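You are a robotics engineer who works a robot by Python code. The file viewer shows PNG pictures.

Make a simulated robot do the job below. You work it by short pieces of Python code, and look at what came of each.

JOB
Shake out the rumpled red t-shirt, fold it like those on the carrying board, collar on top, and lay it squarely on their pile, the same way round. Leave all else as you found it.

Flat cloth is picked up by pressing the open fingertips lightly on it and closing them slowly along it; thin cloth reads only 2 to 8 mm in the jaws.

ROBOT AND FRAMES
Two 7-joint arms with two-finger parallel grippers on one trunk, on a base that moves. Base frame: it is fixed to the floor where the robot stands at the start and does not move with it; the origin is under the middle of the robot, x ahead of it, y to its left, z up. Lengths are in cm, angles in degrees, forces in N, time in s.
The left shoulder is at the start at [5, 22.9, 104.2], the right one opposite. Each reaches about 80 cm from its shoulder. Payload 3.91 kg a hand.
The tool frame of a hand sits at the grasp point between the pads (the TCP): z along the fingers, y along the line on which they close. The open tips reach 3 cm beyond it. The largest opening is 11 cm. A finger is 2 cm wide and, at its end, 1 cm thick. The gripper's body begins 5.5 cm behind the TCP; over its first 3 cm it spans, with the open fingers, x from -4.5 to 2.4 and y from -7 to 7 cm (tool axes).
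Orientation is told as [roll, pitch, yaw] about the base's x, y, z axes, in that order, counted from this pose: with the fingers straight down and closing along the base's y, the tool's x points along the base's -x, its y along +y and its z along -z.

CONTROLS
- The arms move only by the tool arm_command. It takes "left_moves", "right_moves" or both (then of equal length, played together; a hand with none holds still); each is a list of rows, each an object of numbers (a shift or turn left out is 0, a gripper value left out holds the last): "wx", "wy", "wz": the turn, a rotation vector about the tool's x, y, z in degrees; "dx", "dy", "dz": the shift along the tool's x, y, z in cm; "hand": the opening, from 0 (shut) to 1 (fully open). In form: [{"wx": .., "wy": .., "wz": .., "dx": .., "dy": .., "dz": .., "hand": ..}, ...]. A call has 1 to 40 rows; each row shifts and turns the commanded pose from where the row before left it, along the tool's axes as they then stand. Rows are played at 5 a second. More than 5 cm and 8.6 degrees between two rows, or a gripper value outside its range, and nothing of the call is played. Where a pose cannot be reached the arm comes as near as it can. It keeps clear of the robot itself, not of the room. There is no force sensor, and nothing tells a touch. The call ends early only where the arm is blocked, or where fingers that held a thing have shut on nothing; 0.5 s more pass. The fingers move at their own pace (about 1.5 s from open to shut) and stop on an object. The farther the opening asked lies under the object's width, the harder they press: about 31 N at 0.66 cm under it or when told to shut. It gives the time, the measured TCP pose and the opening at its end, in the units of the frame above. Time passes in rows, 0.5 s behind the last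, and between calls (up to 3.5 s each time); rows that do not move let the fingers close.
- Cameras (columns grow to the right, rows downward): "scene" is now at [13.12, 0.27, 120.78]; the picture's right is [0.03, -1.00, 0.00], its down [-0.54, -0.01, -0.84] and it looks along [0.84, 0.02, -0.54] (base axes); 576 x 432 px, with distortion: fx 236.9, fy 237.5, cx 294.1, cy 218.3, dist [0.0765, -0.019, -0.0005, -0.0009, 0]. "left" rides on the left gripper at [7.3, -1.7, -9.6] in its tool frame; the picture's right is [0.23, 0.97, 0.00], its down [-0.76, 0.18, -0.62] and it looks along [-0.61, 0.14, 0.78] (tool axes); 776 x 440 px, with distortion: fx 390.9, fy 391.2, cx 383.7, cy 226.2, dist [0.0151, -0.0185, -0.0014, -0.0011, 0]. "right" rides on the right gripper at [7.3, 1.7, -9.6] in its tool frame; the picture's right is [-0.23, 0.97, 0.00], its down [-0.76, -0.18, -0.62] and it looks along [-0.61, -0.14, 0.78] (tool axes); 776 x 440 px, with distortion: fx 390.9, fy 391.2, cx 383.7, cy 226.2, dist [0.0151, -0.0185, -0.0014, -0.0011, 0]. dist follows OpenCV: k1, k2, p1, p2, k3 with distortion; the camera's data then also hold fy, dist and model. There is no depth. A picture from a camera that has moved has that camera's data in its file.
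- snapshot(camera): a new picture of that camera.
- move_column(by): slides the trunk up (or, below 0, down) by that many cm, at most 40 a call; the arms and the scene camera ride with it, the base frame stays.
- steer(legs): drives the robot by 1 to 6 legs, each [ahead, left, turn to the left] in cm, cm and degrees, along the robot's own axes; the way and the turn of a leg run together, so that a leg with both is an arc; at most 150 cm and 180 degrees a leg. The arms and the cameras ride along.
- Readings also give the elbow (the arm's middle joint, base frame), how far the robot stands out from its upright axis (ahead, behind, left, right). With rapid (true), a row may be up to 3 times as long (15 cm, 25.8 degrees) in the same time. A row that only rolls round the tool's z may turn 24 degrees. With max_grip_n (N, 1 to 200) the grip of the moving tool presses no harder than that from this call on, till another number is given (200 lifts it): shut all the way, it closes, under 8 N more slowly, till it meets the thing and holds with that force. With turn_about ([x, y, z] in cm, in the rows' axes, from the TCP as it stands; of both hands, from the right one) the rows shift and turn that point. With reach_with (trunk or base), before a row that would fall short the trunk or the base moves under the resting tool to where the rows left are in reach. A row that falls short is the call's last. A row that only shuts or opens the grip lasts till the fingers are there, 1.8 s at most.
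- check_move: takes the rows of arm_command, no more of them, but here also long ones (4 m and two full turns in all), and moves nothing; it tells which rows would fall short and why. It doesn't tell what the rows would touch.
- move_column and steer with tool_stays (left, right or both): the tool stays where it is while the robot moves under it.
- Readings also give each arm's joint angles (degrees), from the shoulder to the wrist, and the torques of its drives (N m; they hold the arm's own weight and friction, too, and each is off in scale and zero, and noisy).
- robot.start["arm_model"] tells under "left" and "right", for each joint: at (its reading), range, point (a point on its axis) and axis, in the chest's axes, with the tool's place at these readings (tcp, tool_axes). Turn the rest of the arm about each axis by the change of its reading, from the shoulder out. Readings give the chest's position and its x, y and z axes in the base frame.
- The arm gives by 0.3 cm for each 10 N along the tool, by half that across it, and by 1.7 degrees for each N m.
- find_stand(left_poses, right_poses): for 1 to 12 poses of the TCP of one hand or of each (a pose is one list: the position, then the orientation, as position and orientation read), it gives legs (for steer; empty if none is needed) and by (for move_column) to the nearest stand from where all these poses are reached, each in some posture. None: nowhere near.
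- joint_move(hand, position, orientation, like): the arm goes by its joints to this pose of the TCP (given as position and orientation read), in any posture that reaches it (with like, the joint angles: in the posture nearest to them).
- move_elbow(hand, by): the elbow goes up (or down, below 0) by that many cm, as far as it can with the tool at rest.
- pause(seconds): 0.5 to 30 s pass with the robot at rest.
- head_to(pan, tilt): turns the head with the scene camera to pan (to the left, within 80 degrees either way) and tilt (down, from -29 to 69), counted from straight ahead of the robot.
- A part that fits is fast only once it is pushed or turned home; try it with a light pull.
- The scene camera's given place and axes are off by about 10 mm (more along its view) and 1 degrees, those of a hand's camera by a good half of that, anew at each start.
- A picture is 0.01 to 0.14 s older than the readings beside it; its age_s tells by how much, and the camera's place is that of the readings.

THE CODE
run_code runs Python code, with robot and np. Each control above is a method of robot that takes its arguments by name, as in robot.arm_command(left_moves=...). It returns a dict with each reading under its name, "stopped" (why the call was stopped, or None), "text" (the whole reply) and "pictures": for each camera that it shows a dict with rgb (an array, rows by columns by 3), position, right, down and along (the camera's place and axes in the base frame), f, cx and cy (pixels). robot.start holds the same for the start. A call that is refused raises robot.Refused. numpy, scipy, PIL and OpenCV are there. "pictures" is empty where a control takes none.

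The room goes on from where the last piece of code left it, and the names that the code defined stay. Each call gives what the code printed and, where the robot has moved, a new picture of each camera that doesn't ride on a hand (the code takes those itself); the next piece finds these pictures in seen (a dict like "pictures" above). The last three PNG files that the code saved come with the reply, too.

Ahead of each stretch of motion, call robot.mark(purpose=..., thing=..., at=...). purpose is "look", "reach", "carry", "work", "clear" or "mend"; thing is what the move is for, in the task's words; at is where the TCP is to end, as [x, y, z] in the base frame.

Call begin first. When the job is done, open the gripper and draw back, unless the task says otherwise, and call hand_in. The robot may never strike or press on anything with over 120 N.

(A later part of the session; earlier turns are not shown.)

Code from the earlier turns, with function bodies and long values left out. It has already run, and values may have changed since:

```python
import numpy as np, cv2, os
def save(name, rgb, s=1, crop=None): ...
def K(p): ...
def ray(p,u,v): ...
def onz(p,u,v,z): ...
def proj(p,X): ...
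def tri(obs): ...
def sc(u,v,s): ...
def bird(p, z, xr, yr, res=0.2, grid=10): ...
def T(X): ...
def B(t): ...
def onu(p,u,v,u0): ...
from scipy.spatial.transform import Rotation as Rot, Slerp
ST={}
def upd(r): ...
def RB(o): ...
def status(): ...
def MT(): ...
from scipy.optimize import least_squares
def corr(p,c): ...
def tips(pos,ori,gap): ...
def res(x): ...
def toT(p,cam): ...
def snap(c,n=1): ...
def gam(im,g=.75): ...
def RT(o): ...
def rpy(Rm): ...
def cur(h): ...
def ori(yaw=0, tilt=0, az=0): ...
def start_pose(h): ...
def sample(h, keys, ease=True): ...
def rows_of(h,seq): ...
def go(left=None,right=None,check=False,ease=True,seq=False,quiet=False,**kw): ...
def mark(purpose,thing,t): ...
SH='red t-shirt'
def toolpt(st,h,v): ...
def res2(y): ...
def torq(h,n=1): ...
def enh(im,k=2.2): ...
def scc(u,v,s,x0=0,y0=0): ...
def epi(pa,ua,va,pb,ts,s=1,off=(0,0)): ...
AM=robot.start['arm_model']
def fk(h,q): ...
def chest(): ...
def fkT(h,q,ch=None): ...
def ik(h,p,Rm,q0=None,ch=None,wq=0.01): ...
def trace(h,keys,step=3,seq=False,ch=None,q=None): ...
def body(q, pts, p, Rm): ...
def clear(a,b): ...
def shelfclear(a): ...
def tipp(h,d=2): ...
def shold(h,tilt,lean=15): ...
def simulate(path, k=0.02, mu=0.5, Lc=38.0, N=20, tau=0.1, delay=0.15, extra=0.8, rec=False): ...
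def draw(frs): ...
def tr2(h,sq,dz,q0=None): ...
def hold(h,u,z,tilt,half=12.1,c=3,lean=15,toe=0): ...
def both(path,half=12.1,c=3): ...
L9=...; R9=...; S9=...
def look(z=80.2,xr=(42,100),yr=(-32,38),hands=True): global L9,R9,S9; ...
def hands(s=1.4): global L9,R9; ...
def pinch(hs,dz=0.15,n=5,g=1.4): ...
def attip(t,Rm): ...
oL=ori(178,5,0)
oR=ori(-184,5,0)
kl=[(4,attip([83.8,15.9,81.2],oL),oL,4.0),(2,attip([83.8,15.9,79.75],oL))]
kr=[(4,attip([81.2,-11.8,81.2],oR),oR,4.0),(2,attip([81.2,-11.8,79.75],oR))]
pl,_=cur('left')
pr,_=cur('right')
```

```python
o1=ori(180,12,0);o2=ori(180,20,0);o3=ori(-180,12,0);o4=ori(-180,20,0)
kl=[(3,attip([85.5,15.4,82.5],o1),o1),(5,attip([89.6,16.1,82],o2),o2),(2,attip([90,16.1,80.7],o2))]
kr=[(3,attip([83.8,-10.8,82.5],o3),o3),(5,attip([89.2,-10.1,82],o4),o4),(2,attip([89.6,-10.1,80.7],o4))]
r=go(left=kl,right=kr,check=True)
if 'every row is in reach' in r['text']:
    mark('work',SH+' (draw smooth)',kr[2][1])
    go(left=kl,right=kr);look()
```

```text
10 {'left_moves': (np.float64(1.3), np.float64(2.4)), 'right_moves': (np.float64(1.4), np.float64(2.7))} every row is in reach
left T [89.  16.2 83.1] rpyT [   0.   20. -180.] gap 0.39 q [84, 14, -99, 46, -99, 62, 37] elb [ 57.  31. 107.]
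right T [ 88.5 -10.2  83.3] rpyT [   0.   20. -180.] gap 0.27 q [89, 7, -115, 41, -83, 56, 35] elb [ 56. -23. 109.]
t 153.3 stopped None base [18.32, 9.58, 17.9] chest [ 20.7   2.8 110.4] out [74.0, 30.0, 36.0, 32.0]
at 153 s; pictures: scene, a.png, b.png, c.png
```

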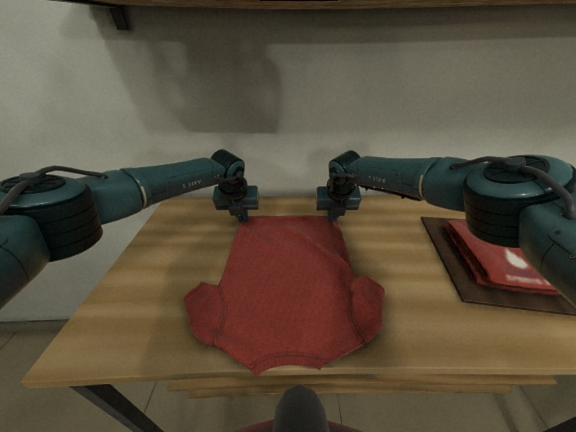

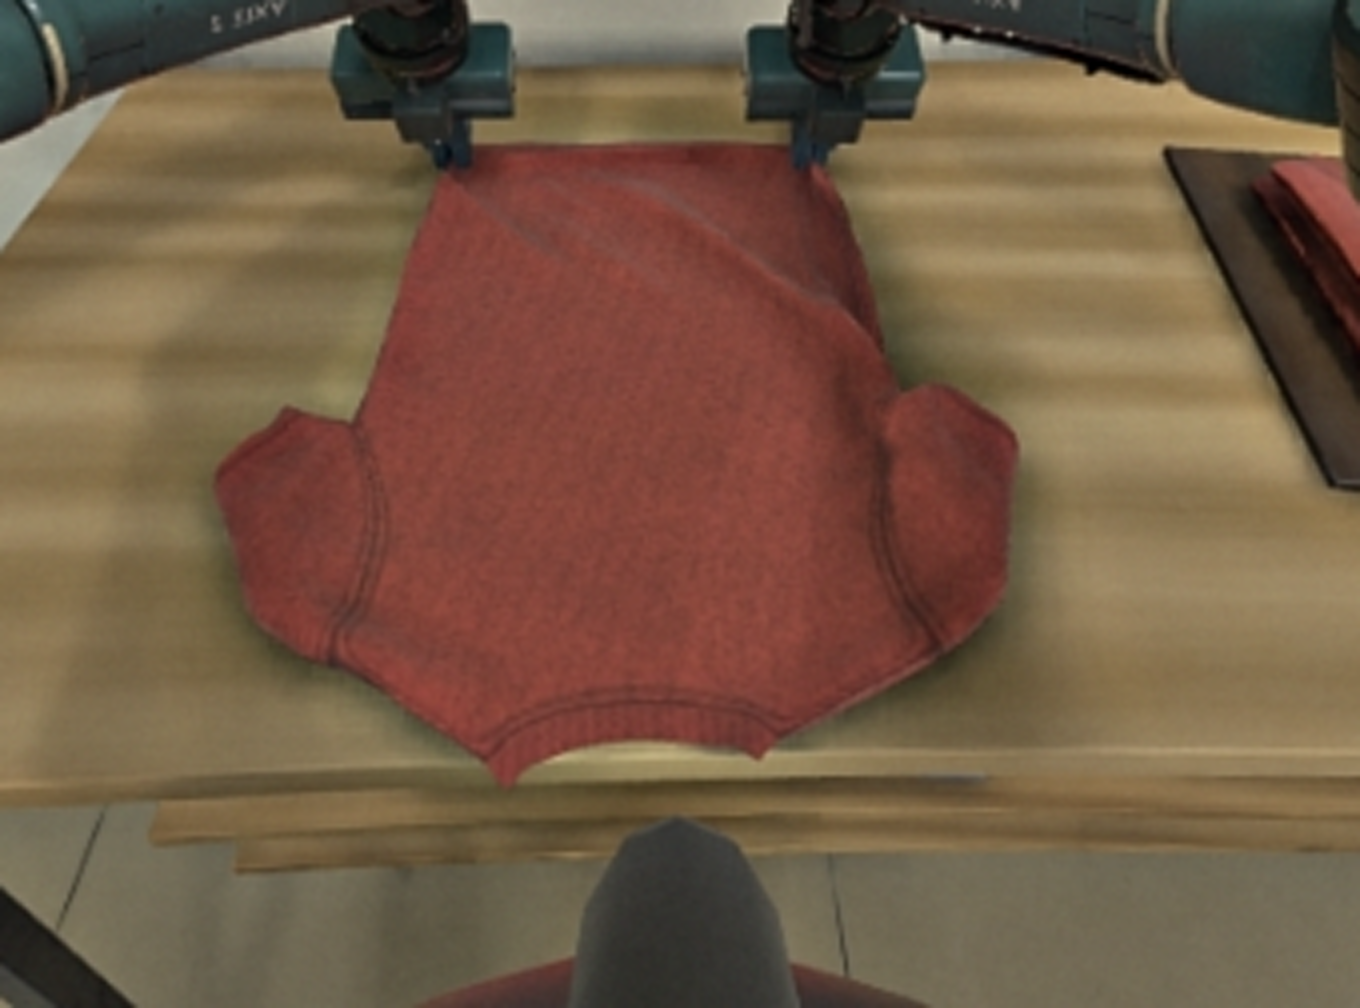

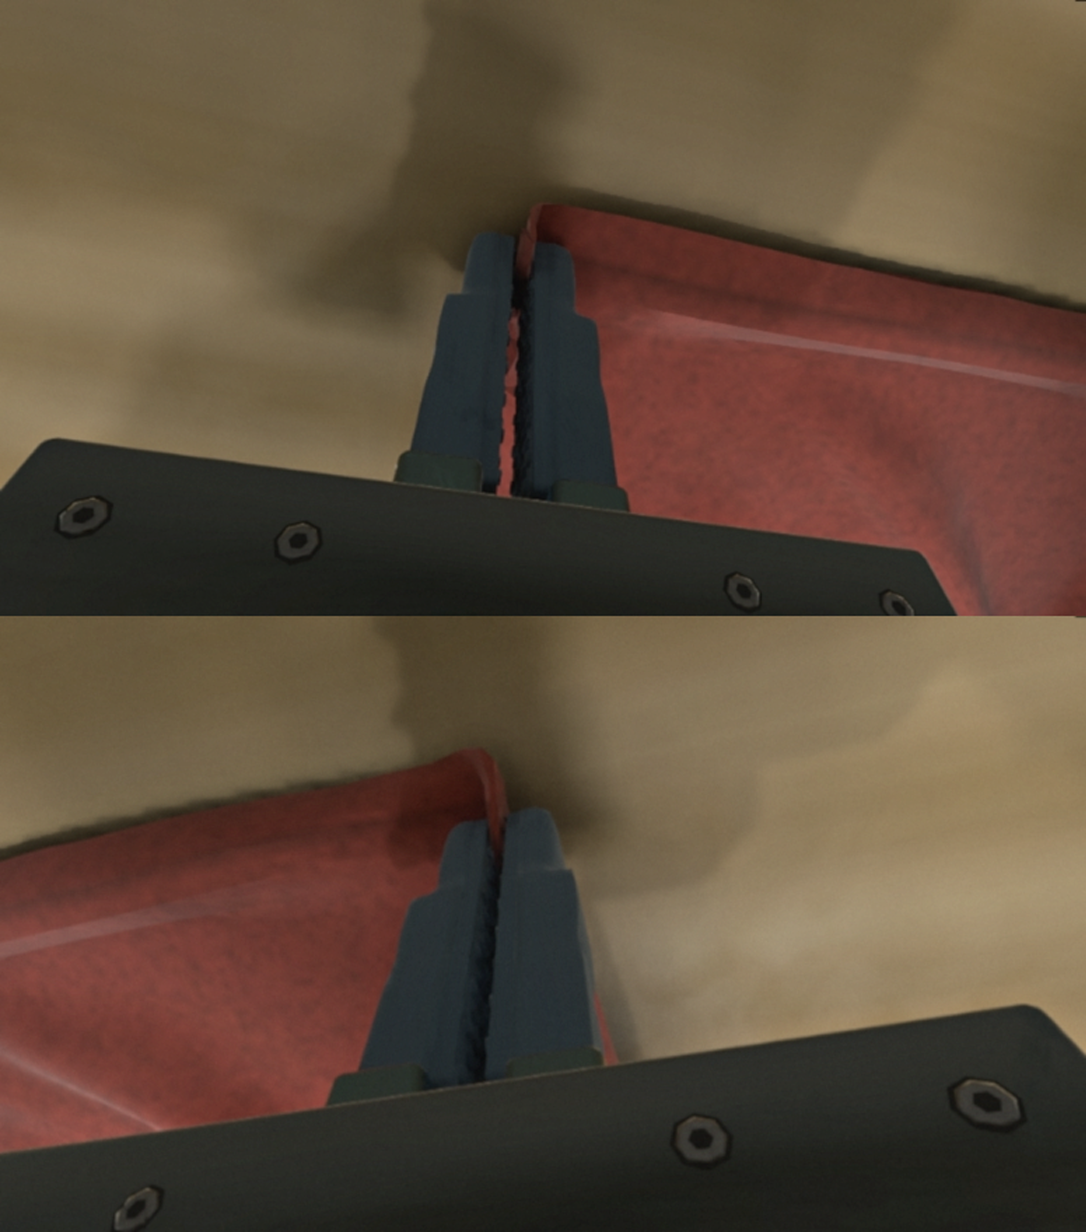

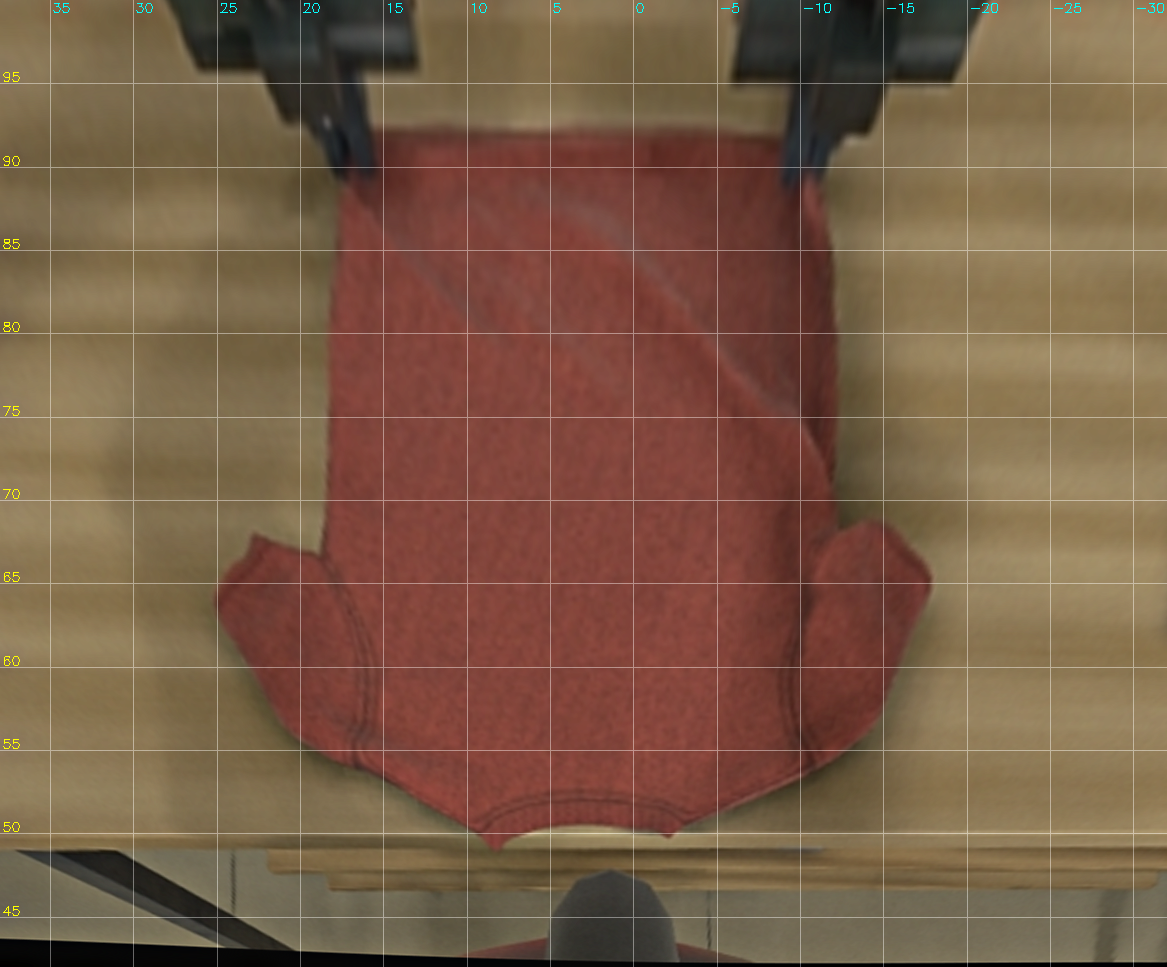

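```python
def hemo(h,lean,tilt=20):
    return Rot.from_euler('y',-tilt,degrees=True).as_matrix()@ori(180,lean,-90 if h=='left' else 90)
C=3.05
def arc(h,s,u):
    ks=[]
    for n,d,z,le in [(2,12.4,82.9,3),(2,10.3,84.0,8),(2,7.6,83.6,15),(2,5.7,82.2,20),(1,5.4,81.4,21)]:
        o=hemo(h,le);ks.append((n,attip([u,C+s*d,z],o),o))
    return ks
kl=arc('left',1,90.1);kr=arc('right',-1,89.8)
a=trace('left',kl,9);b=trace('right',kr,9);print(clear(a,b))
r=go(left=kl,right=kr,check=True)
if 'every row is in reach' in r['text']:
    mark('work',SH+' (fold the sides in at the hem)',kr[-1][1])
    go(left=kl,right=kr);look()
```

```text
left 8 [79, 13, -87, 43, -87, 55, 24] e0.0 elb [ 57.  30. 105.] wr [ 83.  16. 101.]
right 8 [84, 6, -102, 35, -71, 51, 19] e0.0 elb [ 56. -22. 107.] wr [ 83. -10. 101.]
[11, 10, 10, 8, 7, 6, 4, 4, 4]
9 {'left_moves': (np.float64(1.5), np.float64(3.5)), 'right_moves': (np.float64(1.5), np.float64(3.5))} every row is in reach
left T [89.1  9.5 84.1] rpyT [ 21.  20. 180.] gap 0.39 q [79, 14, -88, 43, -88, 55, 24] elb [ 57.  30. 105.]
right T [88.8 -3.5 83.7] rpyT [-21.  20. 180.] gap 0.27 q [84, 6, -101, 36, -72, 51, 19] elb [ 56. -22. 107.]
t 155.4 stopped None base [18.32, 9.58, 17.9] chest [ 20.8   2.8 110.4] out [74.0, 30.0, 35.0, 31.0]
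at 156 s; pictures: scene, a.png, b.png, c.png
```

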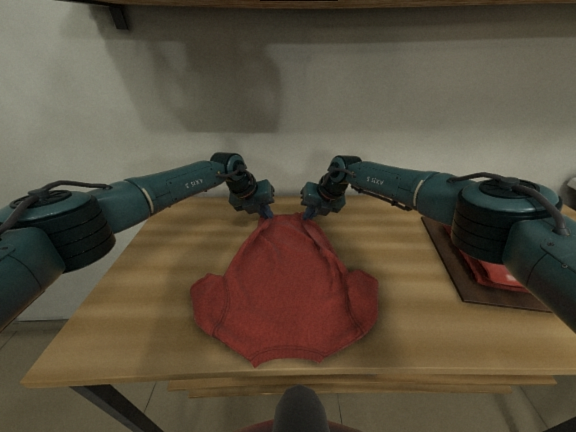

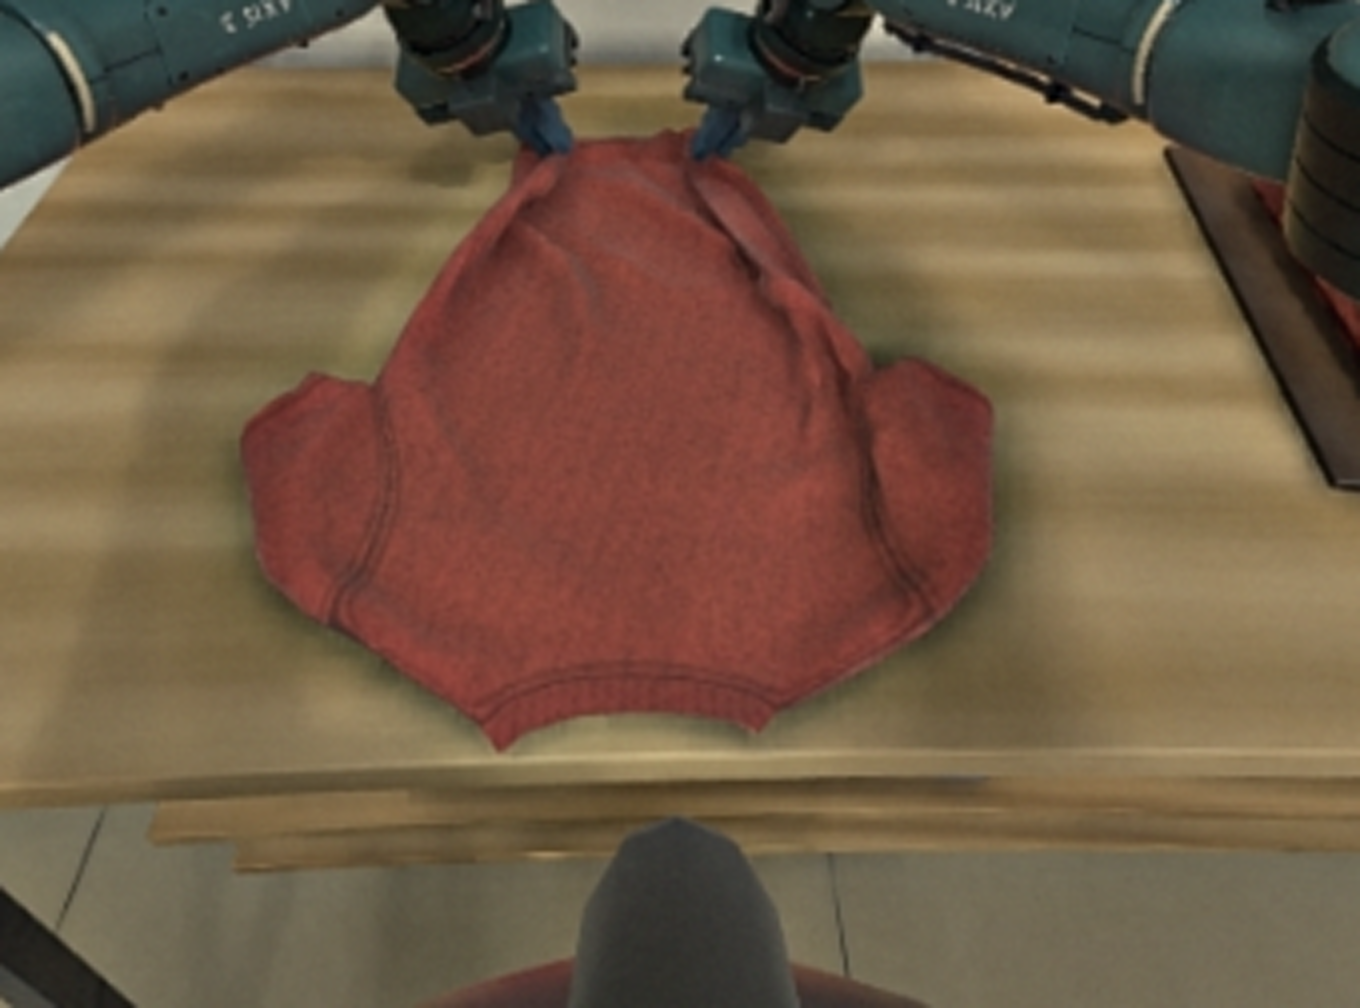

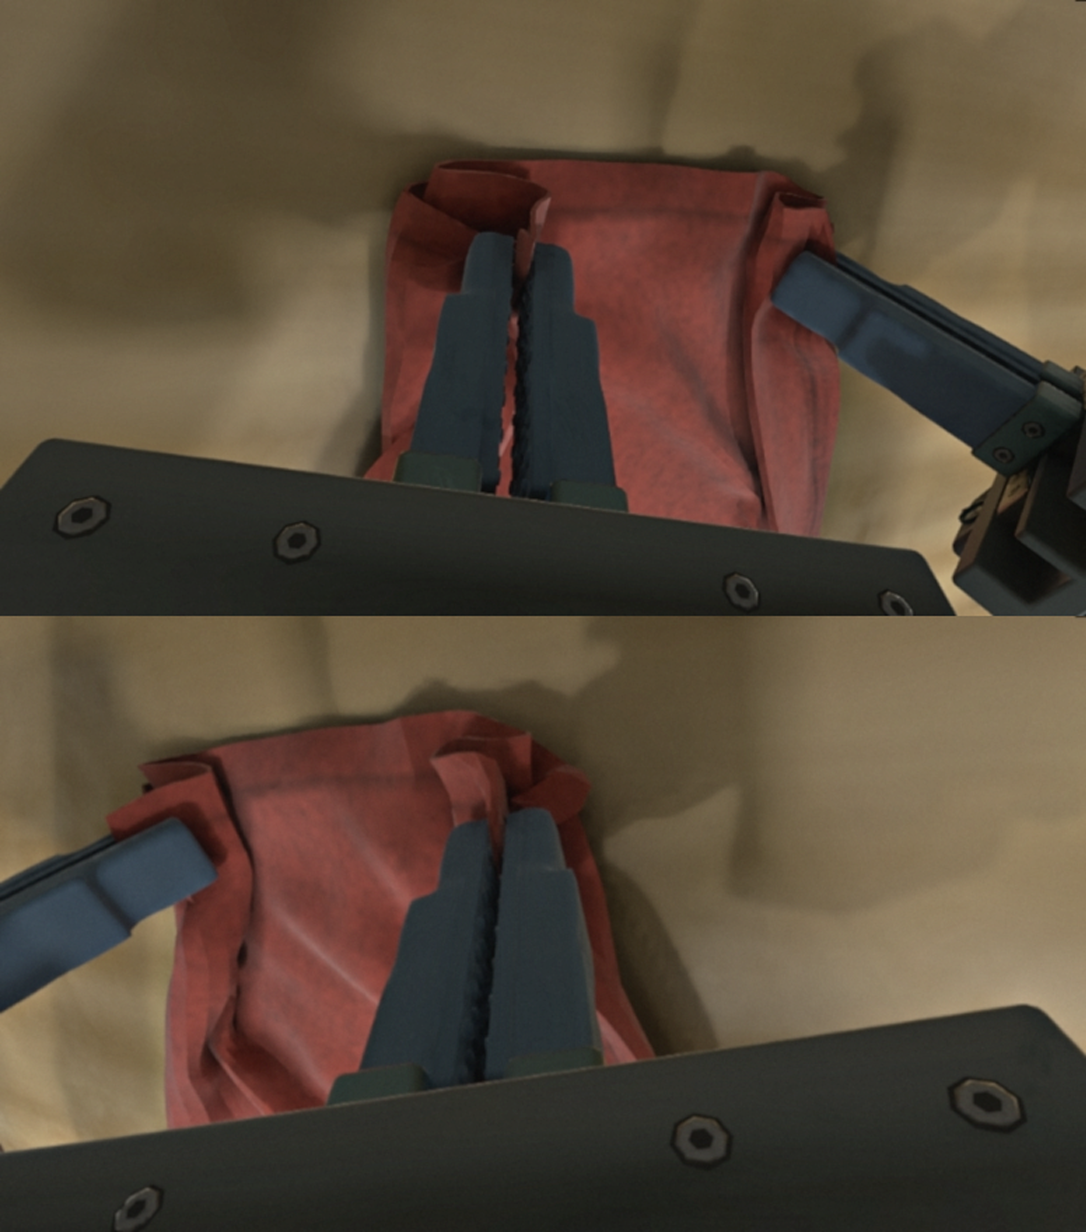

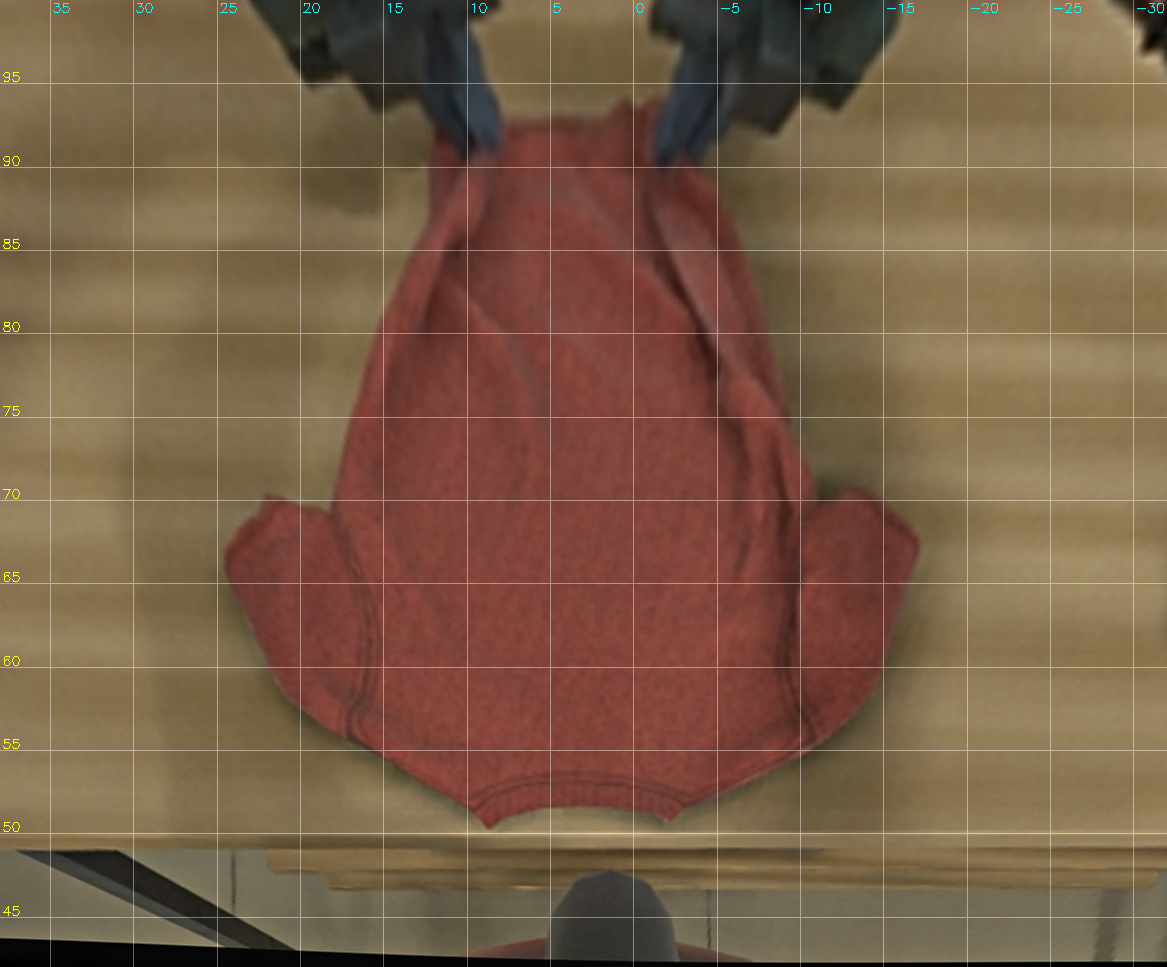

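```python
def ike(h,p,Rm,q0,ch=None,up=0.):
    rg=np.array(AM[h]['range']);q0=np.array(q0,float)
    def f(q):
        pp,RR,pts,_=fkT(h,q,ch);return np.r_[(pp-p)*5,np.degrees(Rot.from_matrix(RR@Rm.T).as_rotvec())*1.5,(q-q0)*0.005,up*(140-pts[3][2])]
    s=least_squares(f,np.clip(q0,rg[:,0]+1.1,rg[:,1]-1.1),bounds=(rg[:,0]+1,rg[:,1]-1));pp,RR,pts,_=fkT(h,s.x,ch)
    return s.x,pts,np.linalg.norm(pp-p)
def body(q,pts,p,Rm):
    s=[(pts[3]+(pts[5]-pts[3])*t,r) for t,r in zip(np.linspace(0,1,7),[6,5.5,5,4.5,4,4,4.5])]+[(pts[1]+(pts[3]-pts[1])*t,5.5) for t in(.4,.6,.8)]
    s+=[(p+Rm@np.array(v),r) for v,r in [((0,0,-14),4.2),((-1,4,-8),3.8),((-1,-4,-8),3.8),((8,0,-11),3),((0,0,-2),2),((0,0,2),1.5)]]
    return s
def fo(yaw,tilt,lean=0):  # lean>0: fingers point to the left (+w)
    return Rot.from_euler('y',-tilt,degrees=True).as_matrix()@ori(yaw,lean,90)
for dbase in [(0,0,0),(4,8,0),(6,10,8)]:
  ch=(chest()[0]+dbase,chest()[1])
  for yawR,tR,tL in [(0,25,25),(-180,30,25),(0,15,25),(0,30,15)]:
    ql=ST['left_joint angles'];qr=[90,20,-100,60,-70,70,-110 if yawR==0 else 60];A=[];Bq=[];er=[]
    for ph in(0,45,90,135,180):
        c_,s_=np.cos(np.radians(ph)),np.sin(np.radians(ph))
        oL=fo(180,tL);oR=fo(yawR,tR,ph/180*25)
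        pL=attip([89.5,12.1+3.9*c_,80.5+4*s_],oL);pR=attip([66,12.1+10*c_,80.3+9*s_],oR)
        ql,ptl,e1=ike('left',pL,oL,ql,ch,.05);qr,ptr,e2=ike('right',pR,oR,qr,ch,0);er.append(round(max(e1,e2),1))
        A.append((ql,ptl,pL,oL));Bq.append((qr,ptr,pR,oR))
    print(dbase,yawR,tR,tL,'clear',clear(A,Bq),'err',max(er),'Lelb',A[0][1][3].round(),A[-1][1][3].round(),'qR',Bq[0][0].round())
```

```text
(0, 0, 0) 0 25 25 clear [4, 2, 5, 9, 13] err 0.0 Lelb [ 57.  28. 116.] [ 57.  22. 114.] qR [  77.  -22.  -96.   65. -125.   83.  -91.]
(0, 0, 0) -180 30 25 clear [4, 1, 3, 8, 11] err 0.0 Lelb [ 57.  28. 116.] [ 57.  22. 114.] qR [  78.  -22.  -99.   68. -129.   82.   94.]
(0, 0, 0) 0 15 25 clear [1, -1, 4, 7, 11] err 0.2 Lelb [ 57.  28. 116.] [ 57.  22. 114.] qR [  75.  -22.  -90.   58. -119.   84. -100.]
(0, 0, 0) 0 30 15 clear [4, 2, 5, 9, 13] err 0.0 Lelb [ 57.  25. 113.] [ 57.  19. 109.] qR [  78.  -22. -100.   68. -129.   82.  -86.]
(4, 8, 0) 0 25 25 clear [7, 6, 7, 10, 13] err 0.0 Lelb [ 61.  31. 117.] [ 60.  25. 115.] qR [  93.  -10. -112.   92. -113.   74.  -72.]
(4, 8, 0) -180 30 25 clear [5, 3, 5, 9, 11] err 0.0 Lelb [ 61.  31. 117.] [ 60.  25. 115.] qR [  91.  -10. -111.   95. -121.   78.  112.]
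(4, 8, 0) 0 15 25 clear [3, 3, 6, 9, 11] err 0.0 Lelb [ 61.  31. 117.] [ 60.  25. 115.] qR [  95.  -10. -111.   87. -100.   70.  -82.]
(4, 8, 0) 0 30 15 clear [7, 7, 8, 12, 16] err 0.0 Lelb [ 61.  30. 115.] [ 60.  24. 111.] qR [  92.  -11. -112.   95. -119.   77.  -67.]
(6, 10, 8) 0 25 25 clear [9, 8, 9, 11, 13] err 0.0 Lelb [ 63.  32. 120.] [ 62.  25. 117.] qR [  81.   -8. -117.   93. -126.   73.  -67.]
(6, 10, 8) -180 30 25 clear [7, 4, 6, 9, 11] err 0.0 Lelb [ 63.  32. 120.] [ 62.  25. 117.] qR [  78.   -8. -116.   94. -134.   78.  115.]
(6, 10, 8) 0 15 25 clear [5, 5, 7, 9, 11] err 0.0 Lelb [ 63.  32. 120.] [ 62.  25. 117.] qR [  84.   -8. -116.   88. -112.   68.  -77.]
(6, 10, 8) 0 30 15 clear [11, 10, 11, 13, 16] err 0.0 Lelb [ 63.  30. 118.] [ 61.  24. 113.] qR [  80.   -9. -118.   94. -132.   77.  -63.]
at 156 s; pictures: none, as the robot has not moved
```

```python
def unarc(h,s,u):
    ks=[]
    for n,d,z,le,du in [(2,8,83.2,14,0),(2,11.3,83,5,.5),(2,13.1,81.6,0,1),(1,13.1,80.8,0,1)]:
        o=hemo(h,le);ks.append((n,attip([u+du,C+s*d,z],o),o))
    return ks
kl=unarc('left',1,90.0);kr=unarc('right',-1,89.9)
mark('mend',SH+' (lay the hem flat again)',kr[-1][1])
go(left=kl,right=kr);look()
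```

```text
left T [90.  16.3 83.6] rpyT [   0.   20. -180.] gap 0.39 q [84, 12, -97, 41, -98, 63, 34] elb [ 57.  30. 107.]
right T [ 89.9 -10.   83.6] rpyT [   0.   20. -180.] gap 0.27 q [87, 3, -112, 31, -81, 58, 28] elb [ 56. -21. 108.]
t 157.7 stopped None base [18.32, 9.58, 17.9] chest [ 20.8   2.9 110.4] out [75.0, 30.0, 34.0, 30.0]
at 158 s; pictures: scene, a.png, b.png, c.png
```

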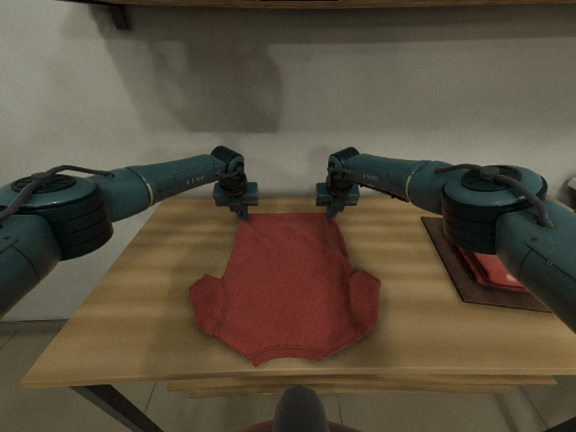

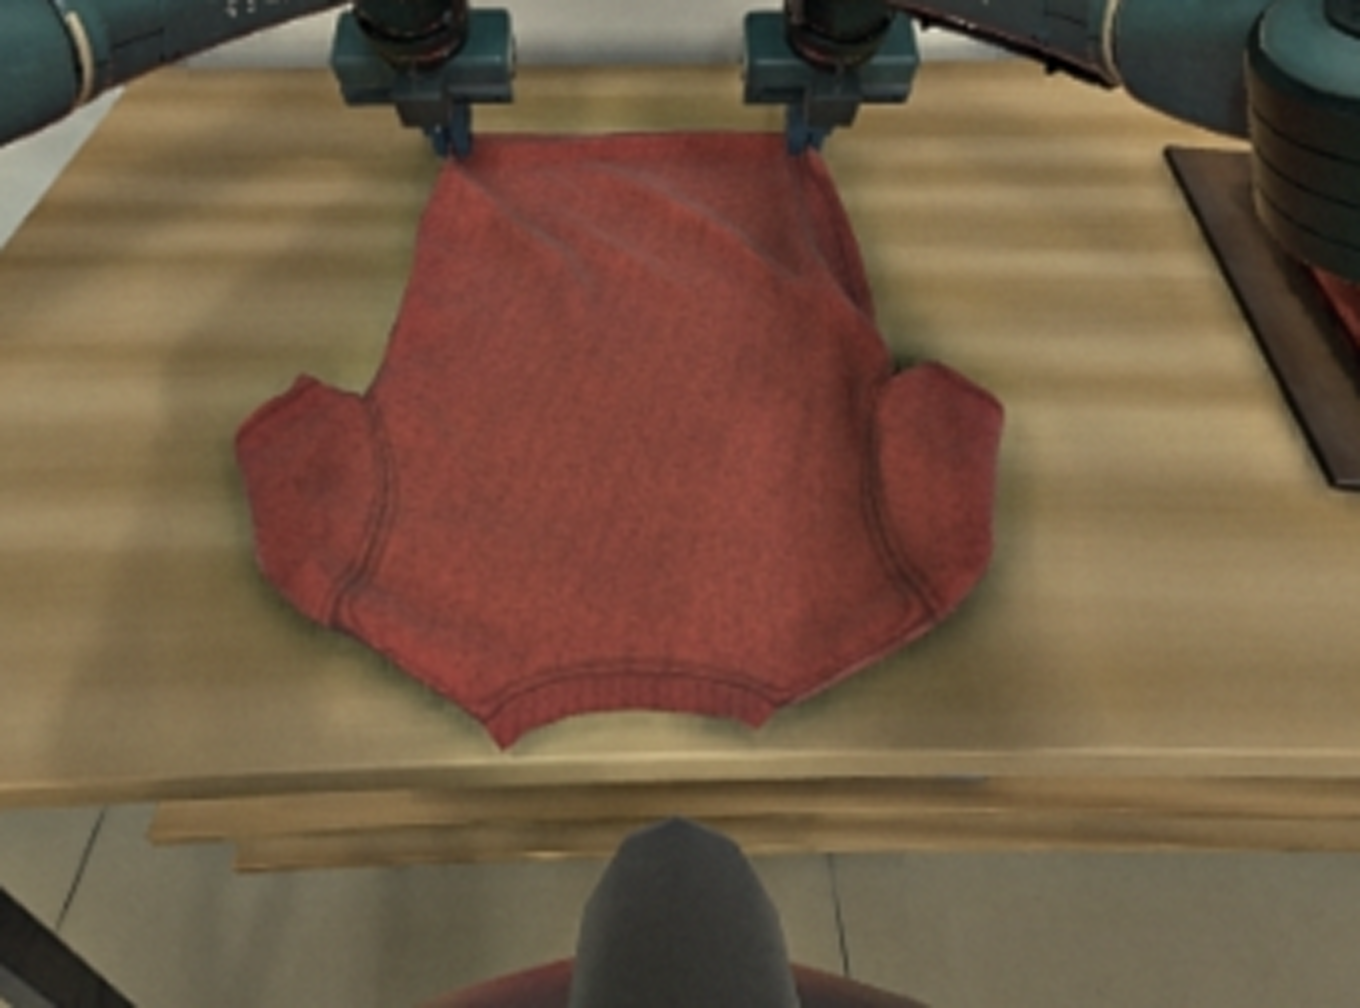

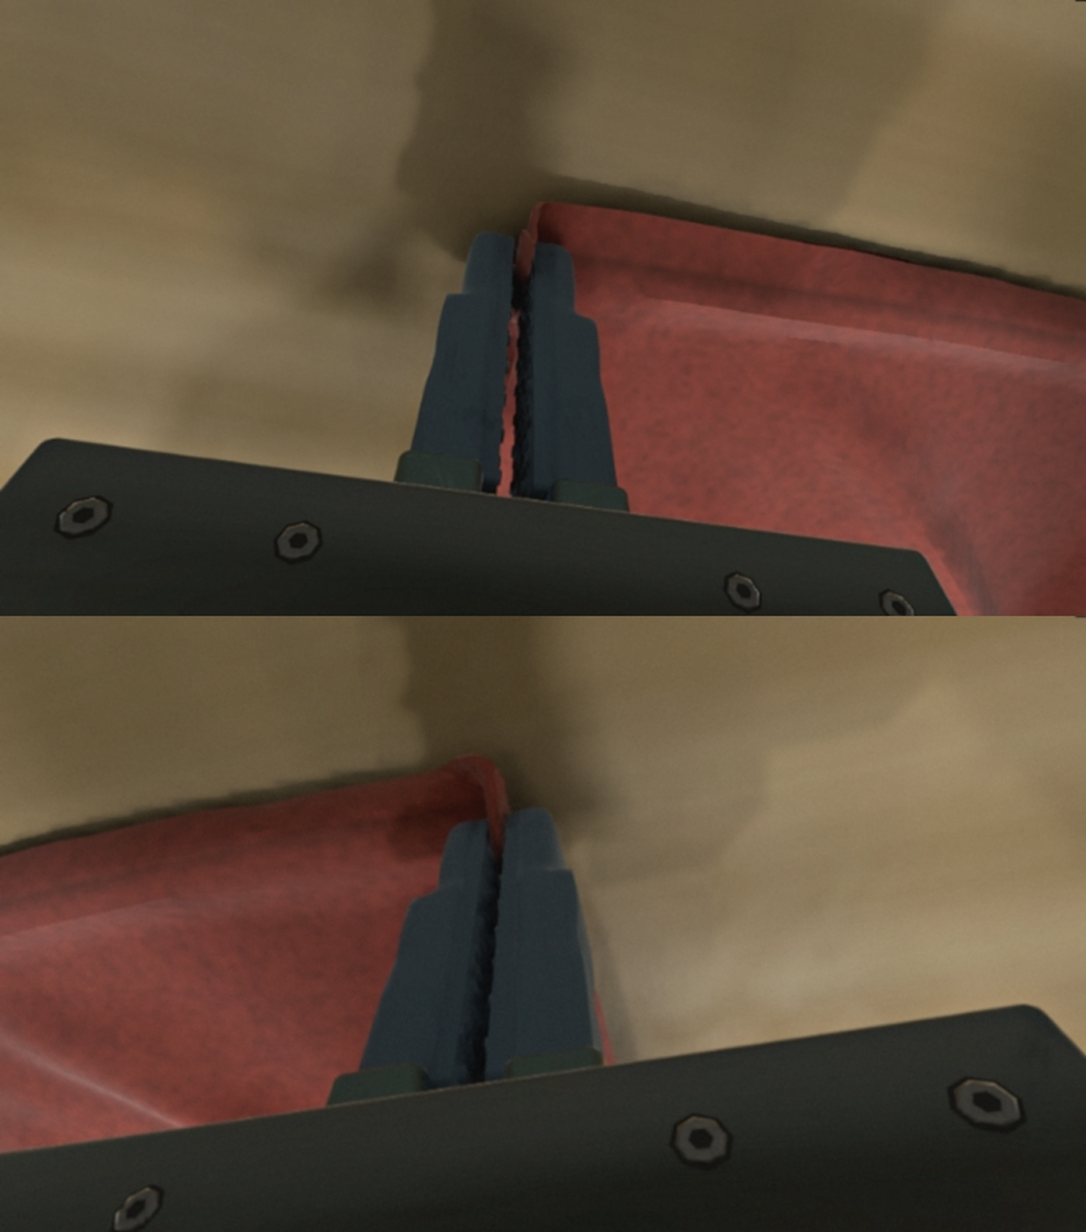

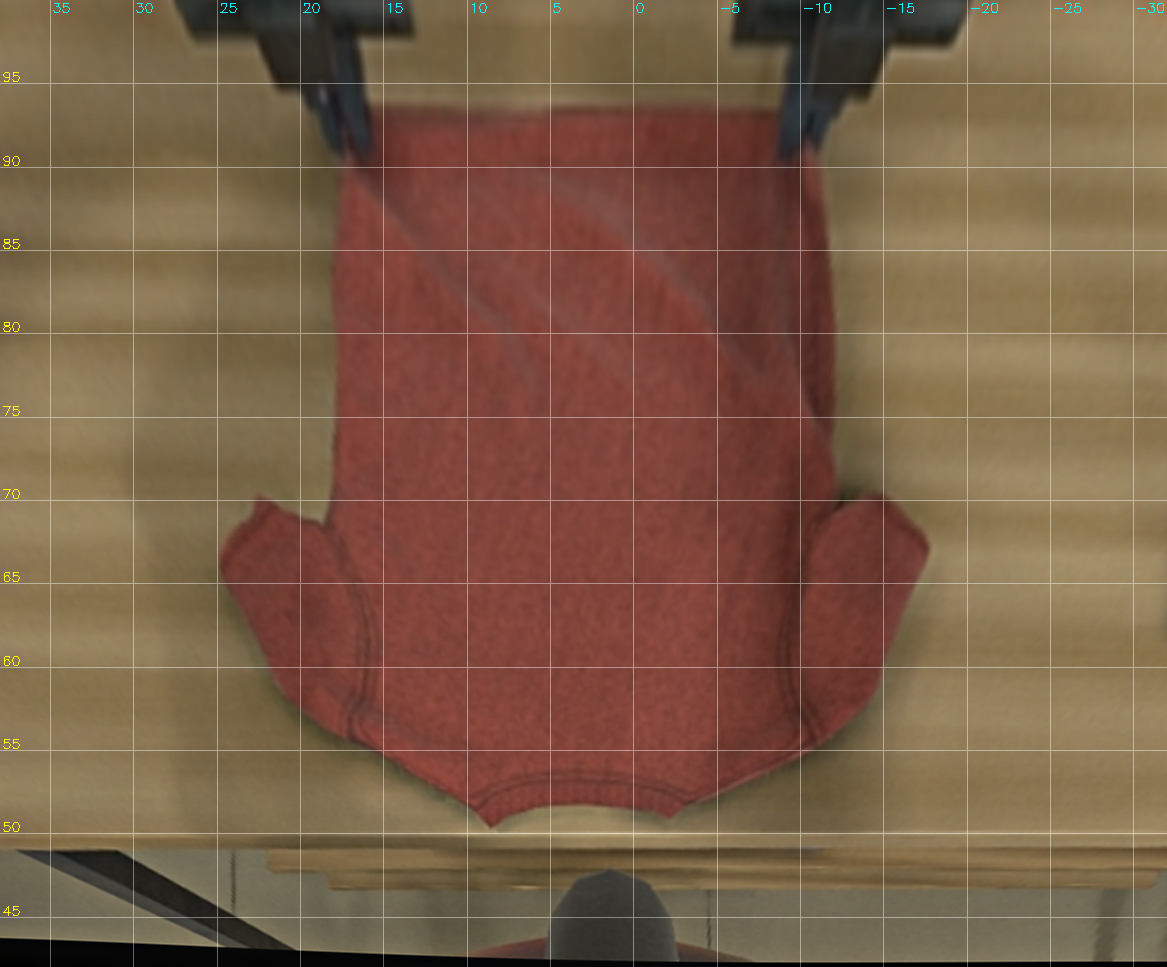

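```python
mark('reach',SH+' (left sleeve)',cur('right')[0])
upd(robot.steer(legs=[[4.6,11.2,1.9]],tool_stays='both'));status()
upd(robot.move_column(by=5,tool_stays='both'));status()
look()
```

```text
left T [90.1 16.  83.5] rpyT [   0.   20. -180.] gap 0.39 q [84, 1, -99, 46, -102, 66, 50] elb [ 61.  35. 107.]
right T [ 90.  -10.3  83.6] rpyT [   0.   20. -180.] gap 0.27 q [96, 30, -120, 65, -86, 52, 37] elb [ 58. -23. 112.]
t 160.8 stopped None base [19.66, 21.63, 20.2] chest [ 25.6  13.7 110.3] out [70.0, 30.0, 30.0, 44.0]
left T [90.  15.9 83.5] rpyT [   0.   20. -180.] gap 0.39 q [79, -2, -101, 40, -104, 61, 48] elb [ 61.  34. 109.]
right T [ 90.  -10.2  83.6] rpyT [   0.   20. -179.] gap 0.27 q [90, 28, -120, 61, -87, 47, 37] elb [ 59. -22. 114.]
t 162.4 stopped None base [19.66, 21.62, 20.2] chest [ 25.6  13.7 115.4] out [70.0, 30.0, 30.0, 43.0]
at 162 s; pictures: scene, a.png, b.png, c.png
```

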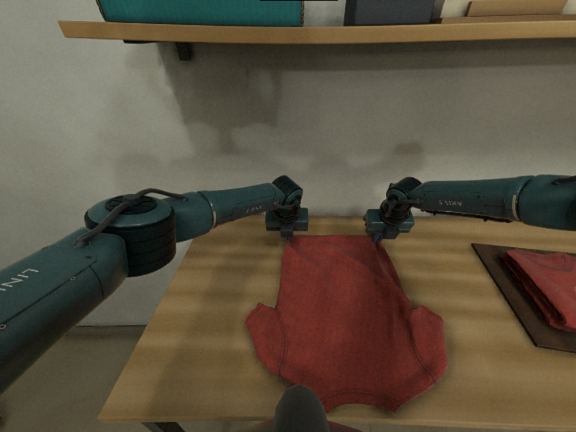

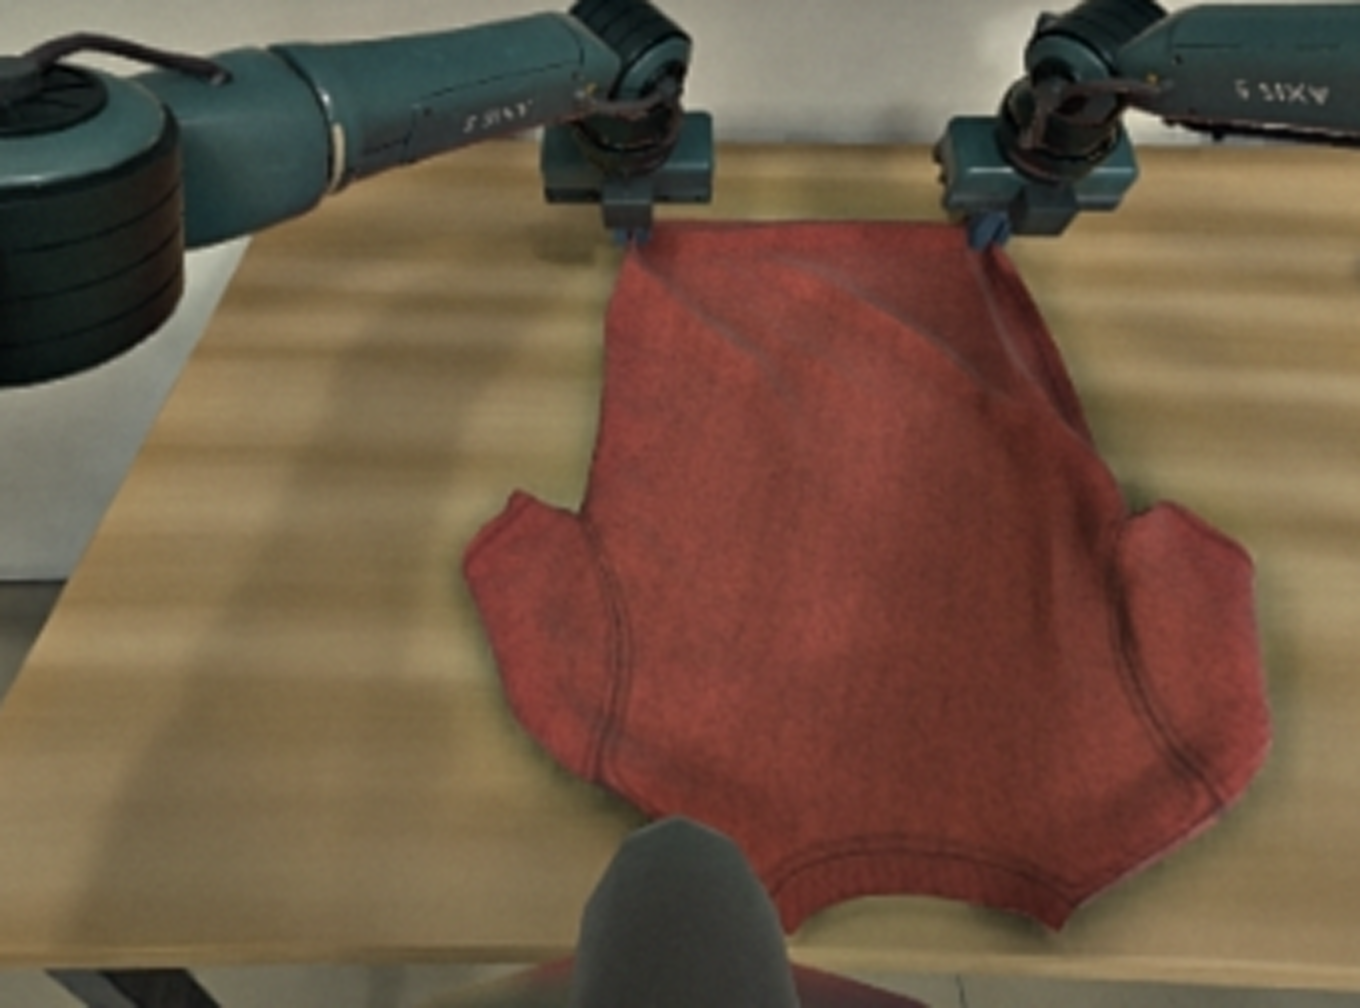

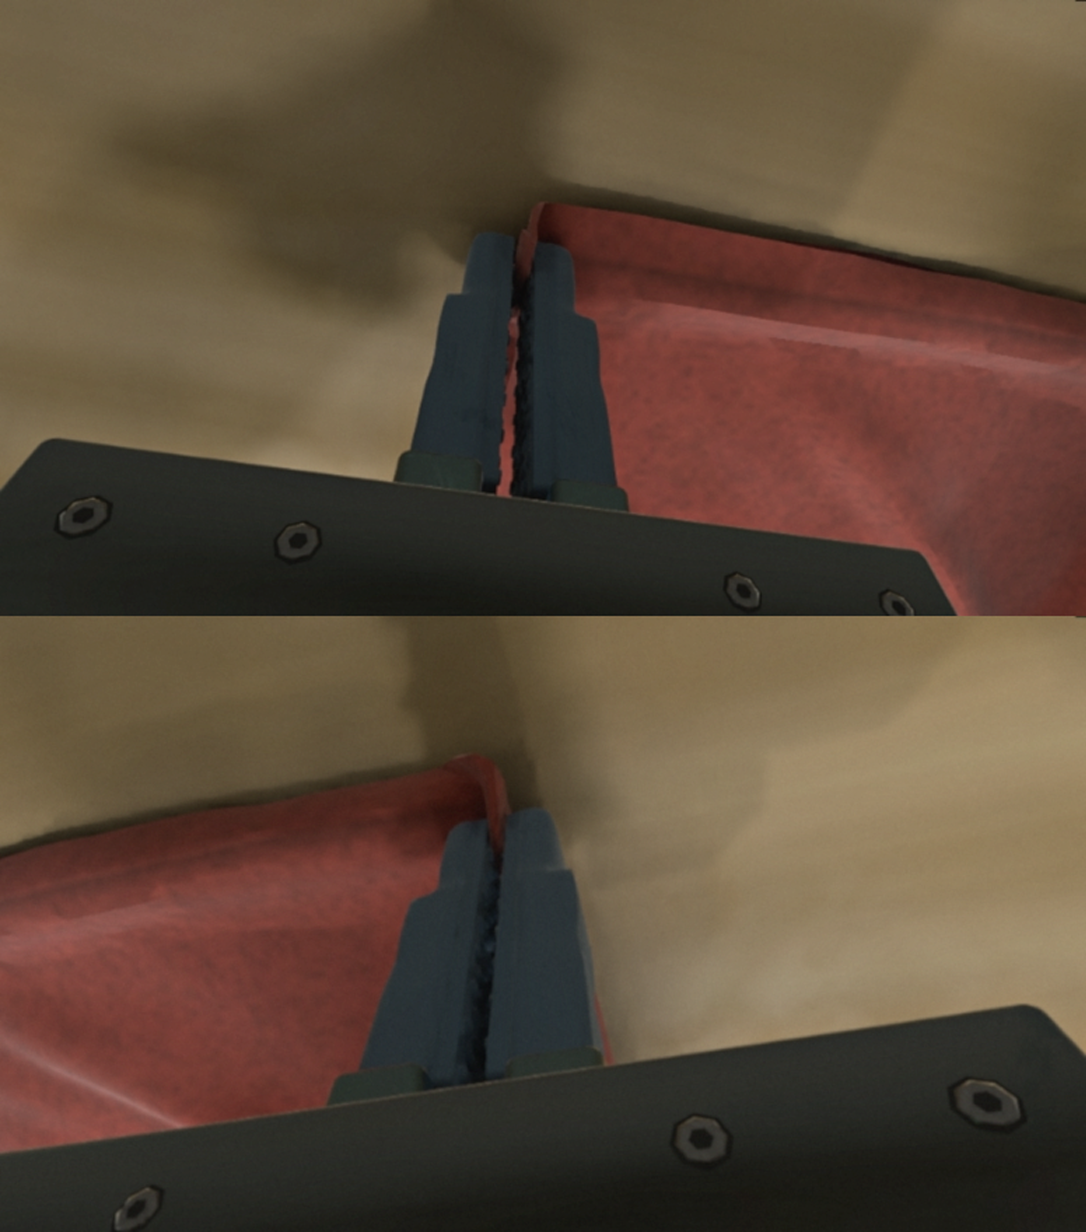

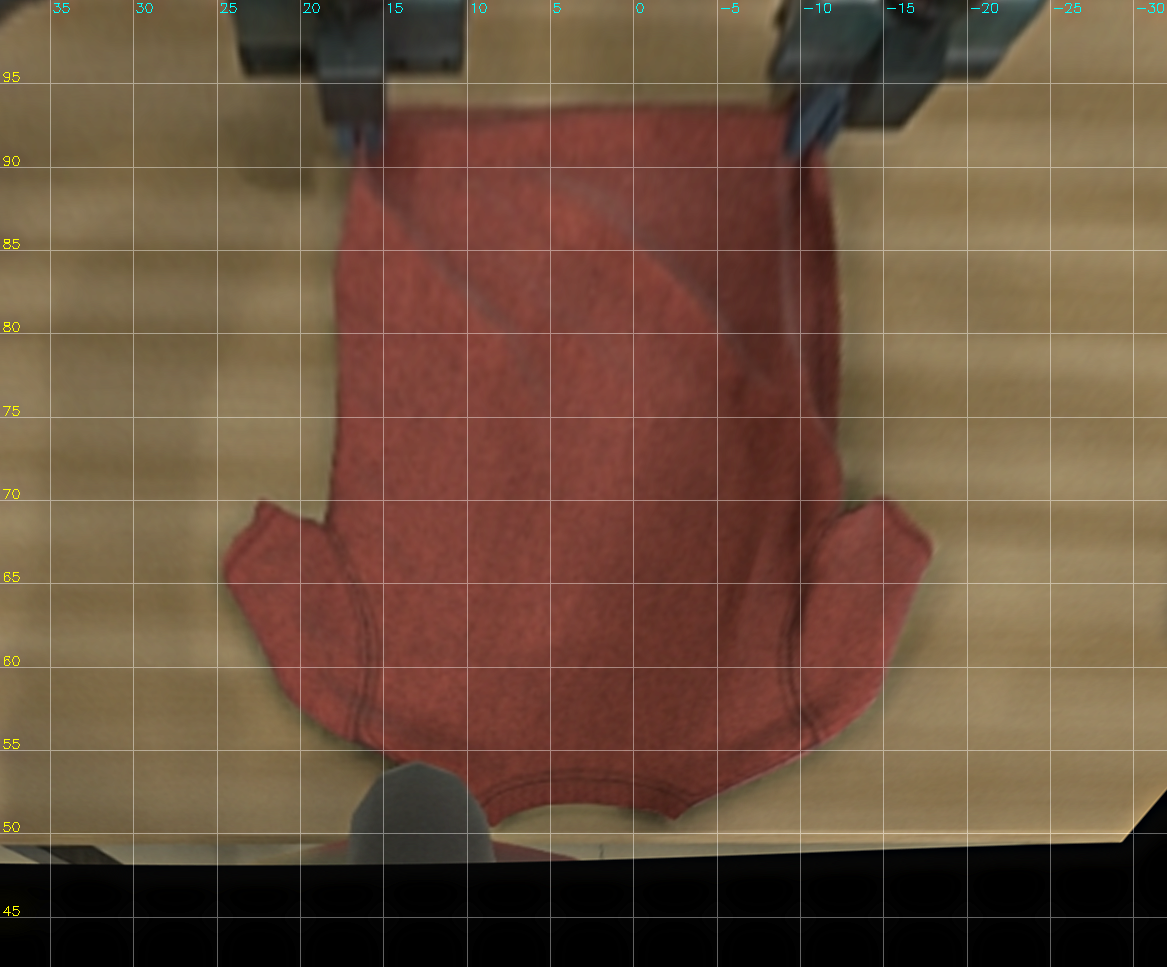

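```python
C=2.75
mark('reach',SH+' (left sleeve)',[60,21,83])
upd(robot.move_elbow(hand='left',by=9));status()
pr,Rr=cur('right')
oS=ori(15,22,15)
kr=[(3,pr+[0,-1.1,-.3],None,2.8),(3,pr+[-1,-1.5,5],ori(-170,20,0),3.5),(11,[72,-3,94],ori(-85,18,10),4),(11,attip([61.5,18,86],oS),ori(0,20,15),4),(3,attip([61.3,21.2,82.6],oS),oS,4)]
a=trace('left',[(1,None,None)],0);b=trace('right',kr,6);print(clear(a,b))
r=go(right=kr,check=True)
```

```text
left T [90.1 15.9 83.6] rpyT [   0.   20. -180.] gap 0.39 q [92, -10, -143, 40, -58, 46, 44] elb [ 61.  30. 115.]
right T [ 90.  -10.2  83.6] rpyT [   0.   20. -180.] gap 0.27 q [90, 28, -120, 61, -87, 47, 37] elb [ 59. -22. 114.]
t 164.0 stopped None base [19.66, 21.63, 20.2] chest [ 25.6  13.7 115.4] out [70.0, 30.0, 30.0, 43.0]
right 5 [96, 33, -120, 69, -88, 51, 28] e0.0 elb [ 58. -25. 117.] wr [ 83. -12. 106.]
right 11 [107, 42, -123, 96, -95, 54, -1] e0.0 elb [ 54. -29. 121.] wr [ 74.  -9. 111.]
right 17 [113, 40, -125, 118, -101, 58, -23] e0.0 elb [ 54. -28. 124.] wr [ 65.  -3. 112.]
right 23 [111, 17, -122, 124, -109, 59, -36] e0.0 elb [ 59. -16. 125.] wr [ 57.   9. 109.]
right 29 [106, -7, -125, 111, -112, 56, -63] e0.0 elb [ 60.  -4. 123.] wr [ 54.  19. 104.]
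right 30 [105, -9, -126, 110, -113, 56, -66] e0.0 elb [ 60.  -3. 122.] wr [ 53.  19. 103.]
[11, 11, 12, 12, 12, 13, 13, 14, 14, 14, 12, 11, 10, 10, 11, 11, 11, 12, 12, 12, 11, 9, 9, 8, 8, 8, 8, 7, 7, 7, 7]
31 {'right_moves': (np.float64(2.6), np.float64(7.7))} every row is in reach
at 164 s; pictures: scene
```

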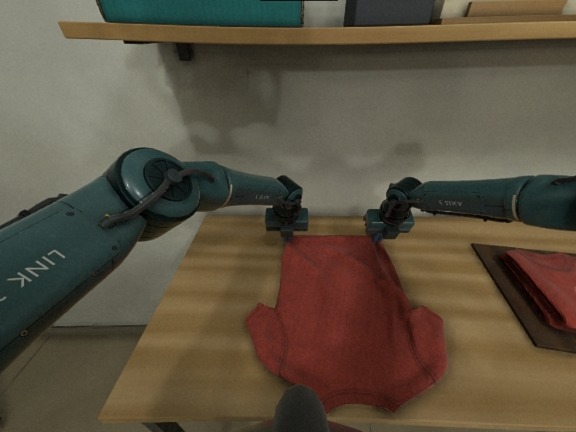

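```python
kr=kr[:-1]+[(3,attip([61.3,21.2,82.0],oS),oS,4),(2,attip([61.3,21.2,80.15],oS))]
mark('reach',SH+' (left sleeve)',kr[-1][1])
go(right=kr);look();print(kr[-1][1],torq('right'))
```

```text
left T [90.  15.9 83.6] rpyT [   0.   20. -180.] gap 0.39 q [92, -10, -143, 40, -58, 46, 44] elb [ 61.  30. 115.]
right T [60.2 20.9 83.2] rpyT [ -0. -22.  15.] gap 3.84 q [100, -8, -126, 108, -117, 58, -66] elb [ 61.  -3. 119.]
t 170.9 stopped None base [19.66, 21.62, 20.2] chest [ 25.5  13.6 115.3] out [70.0, 30.0, 30.0, 30.0]
[60.21447345 20.90913404 82.93155156] [10.03  0.67  2.46 -1.11 -0.02 -0.21 -0.08]
at 171 s; pictures: scene, a.png, b.png, c.png
```

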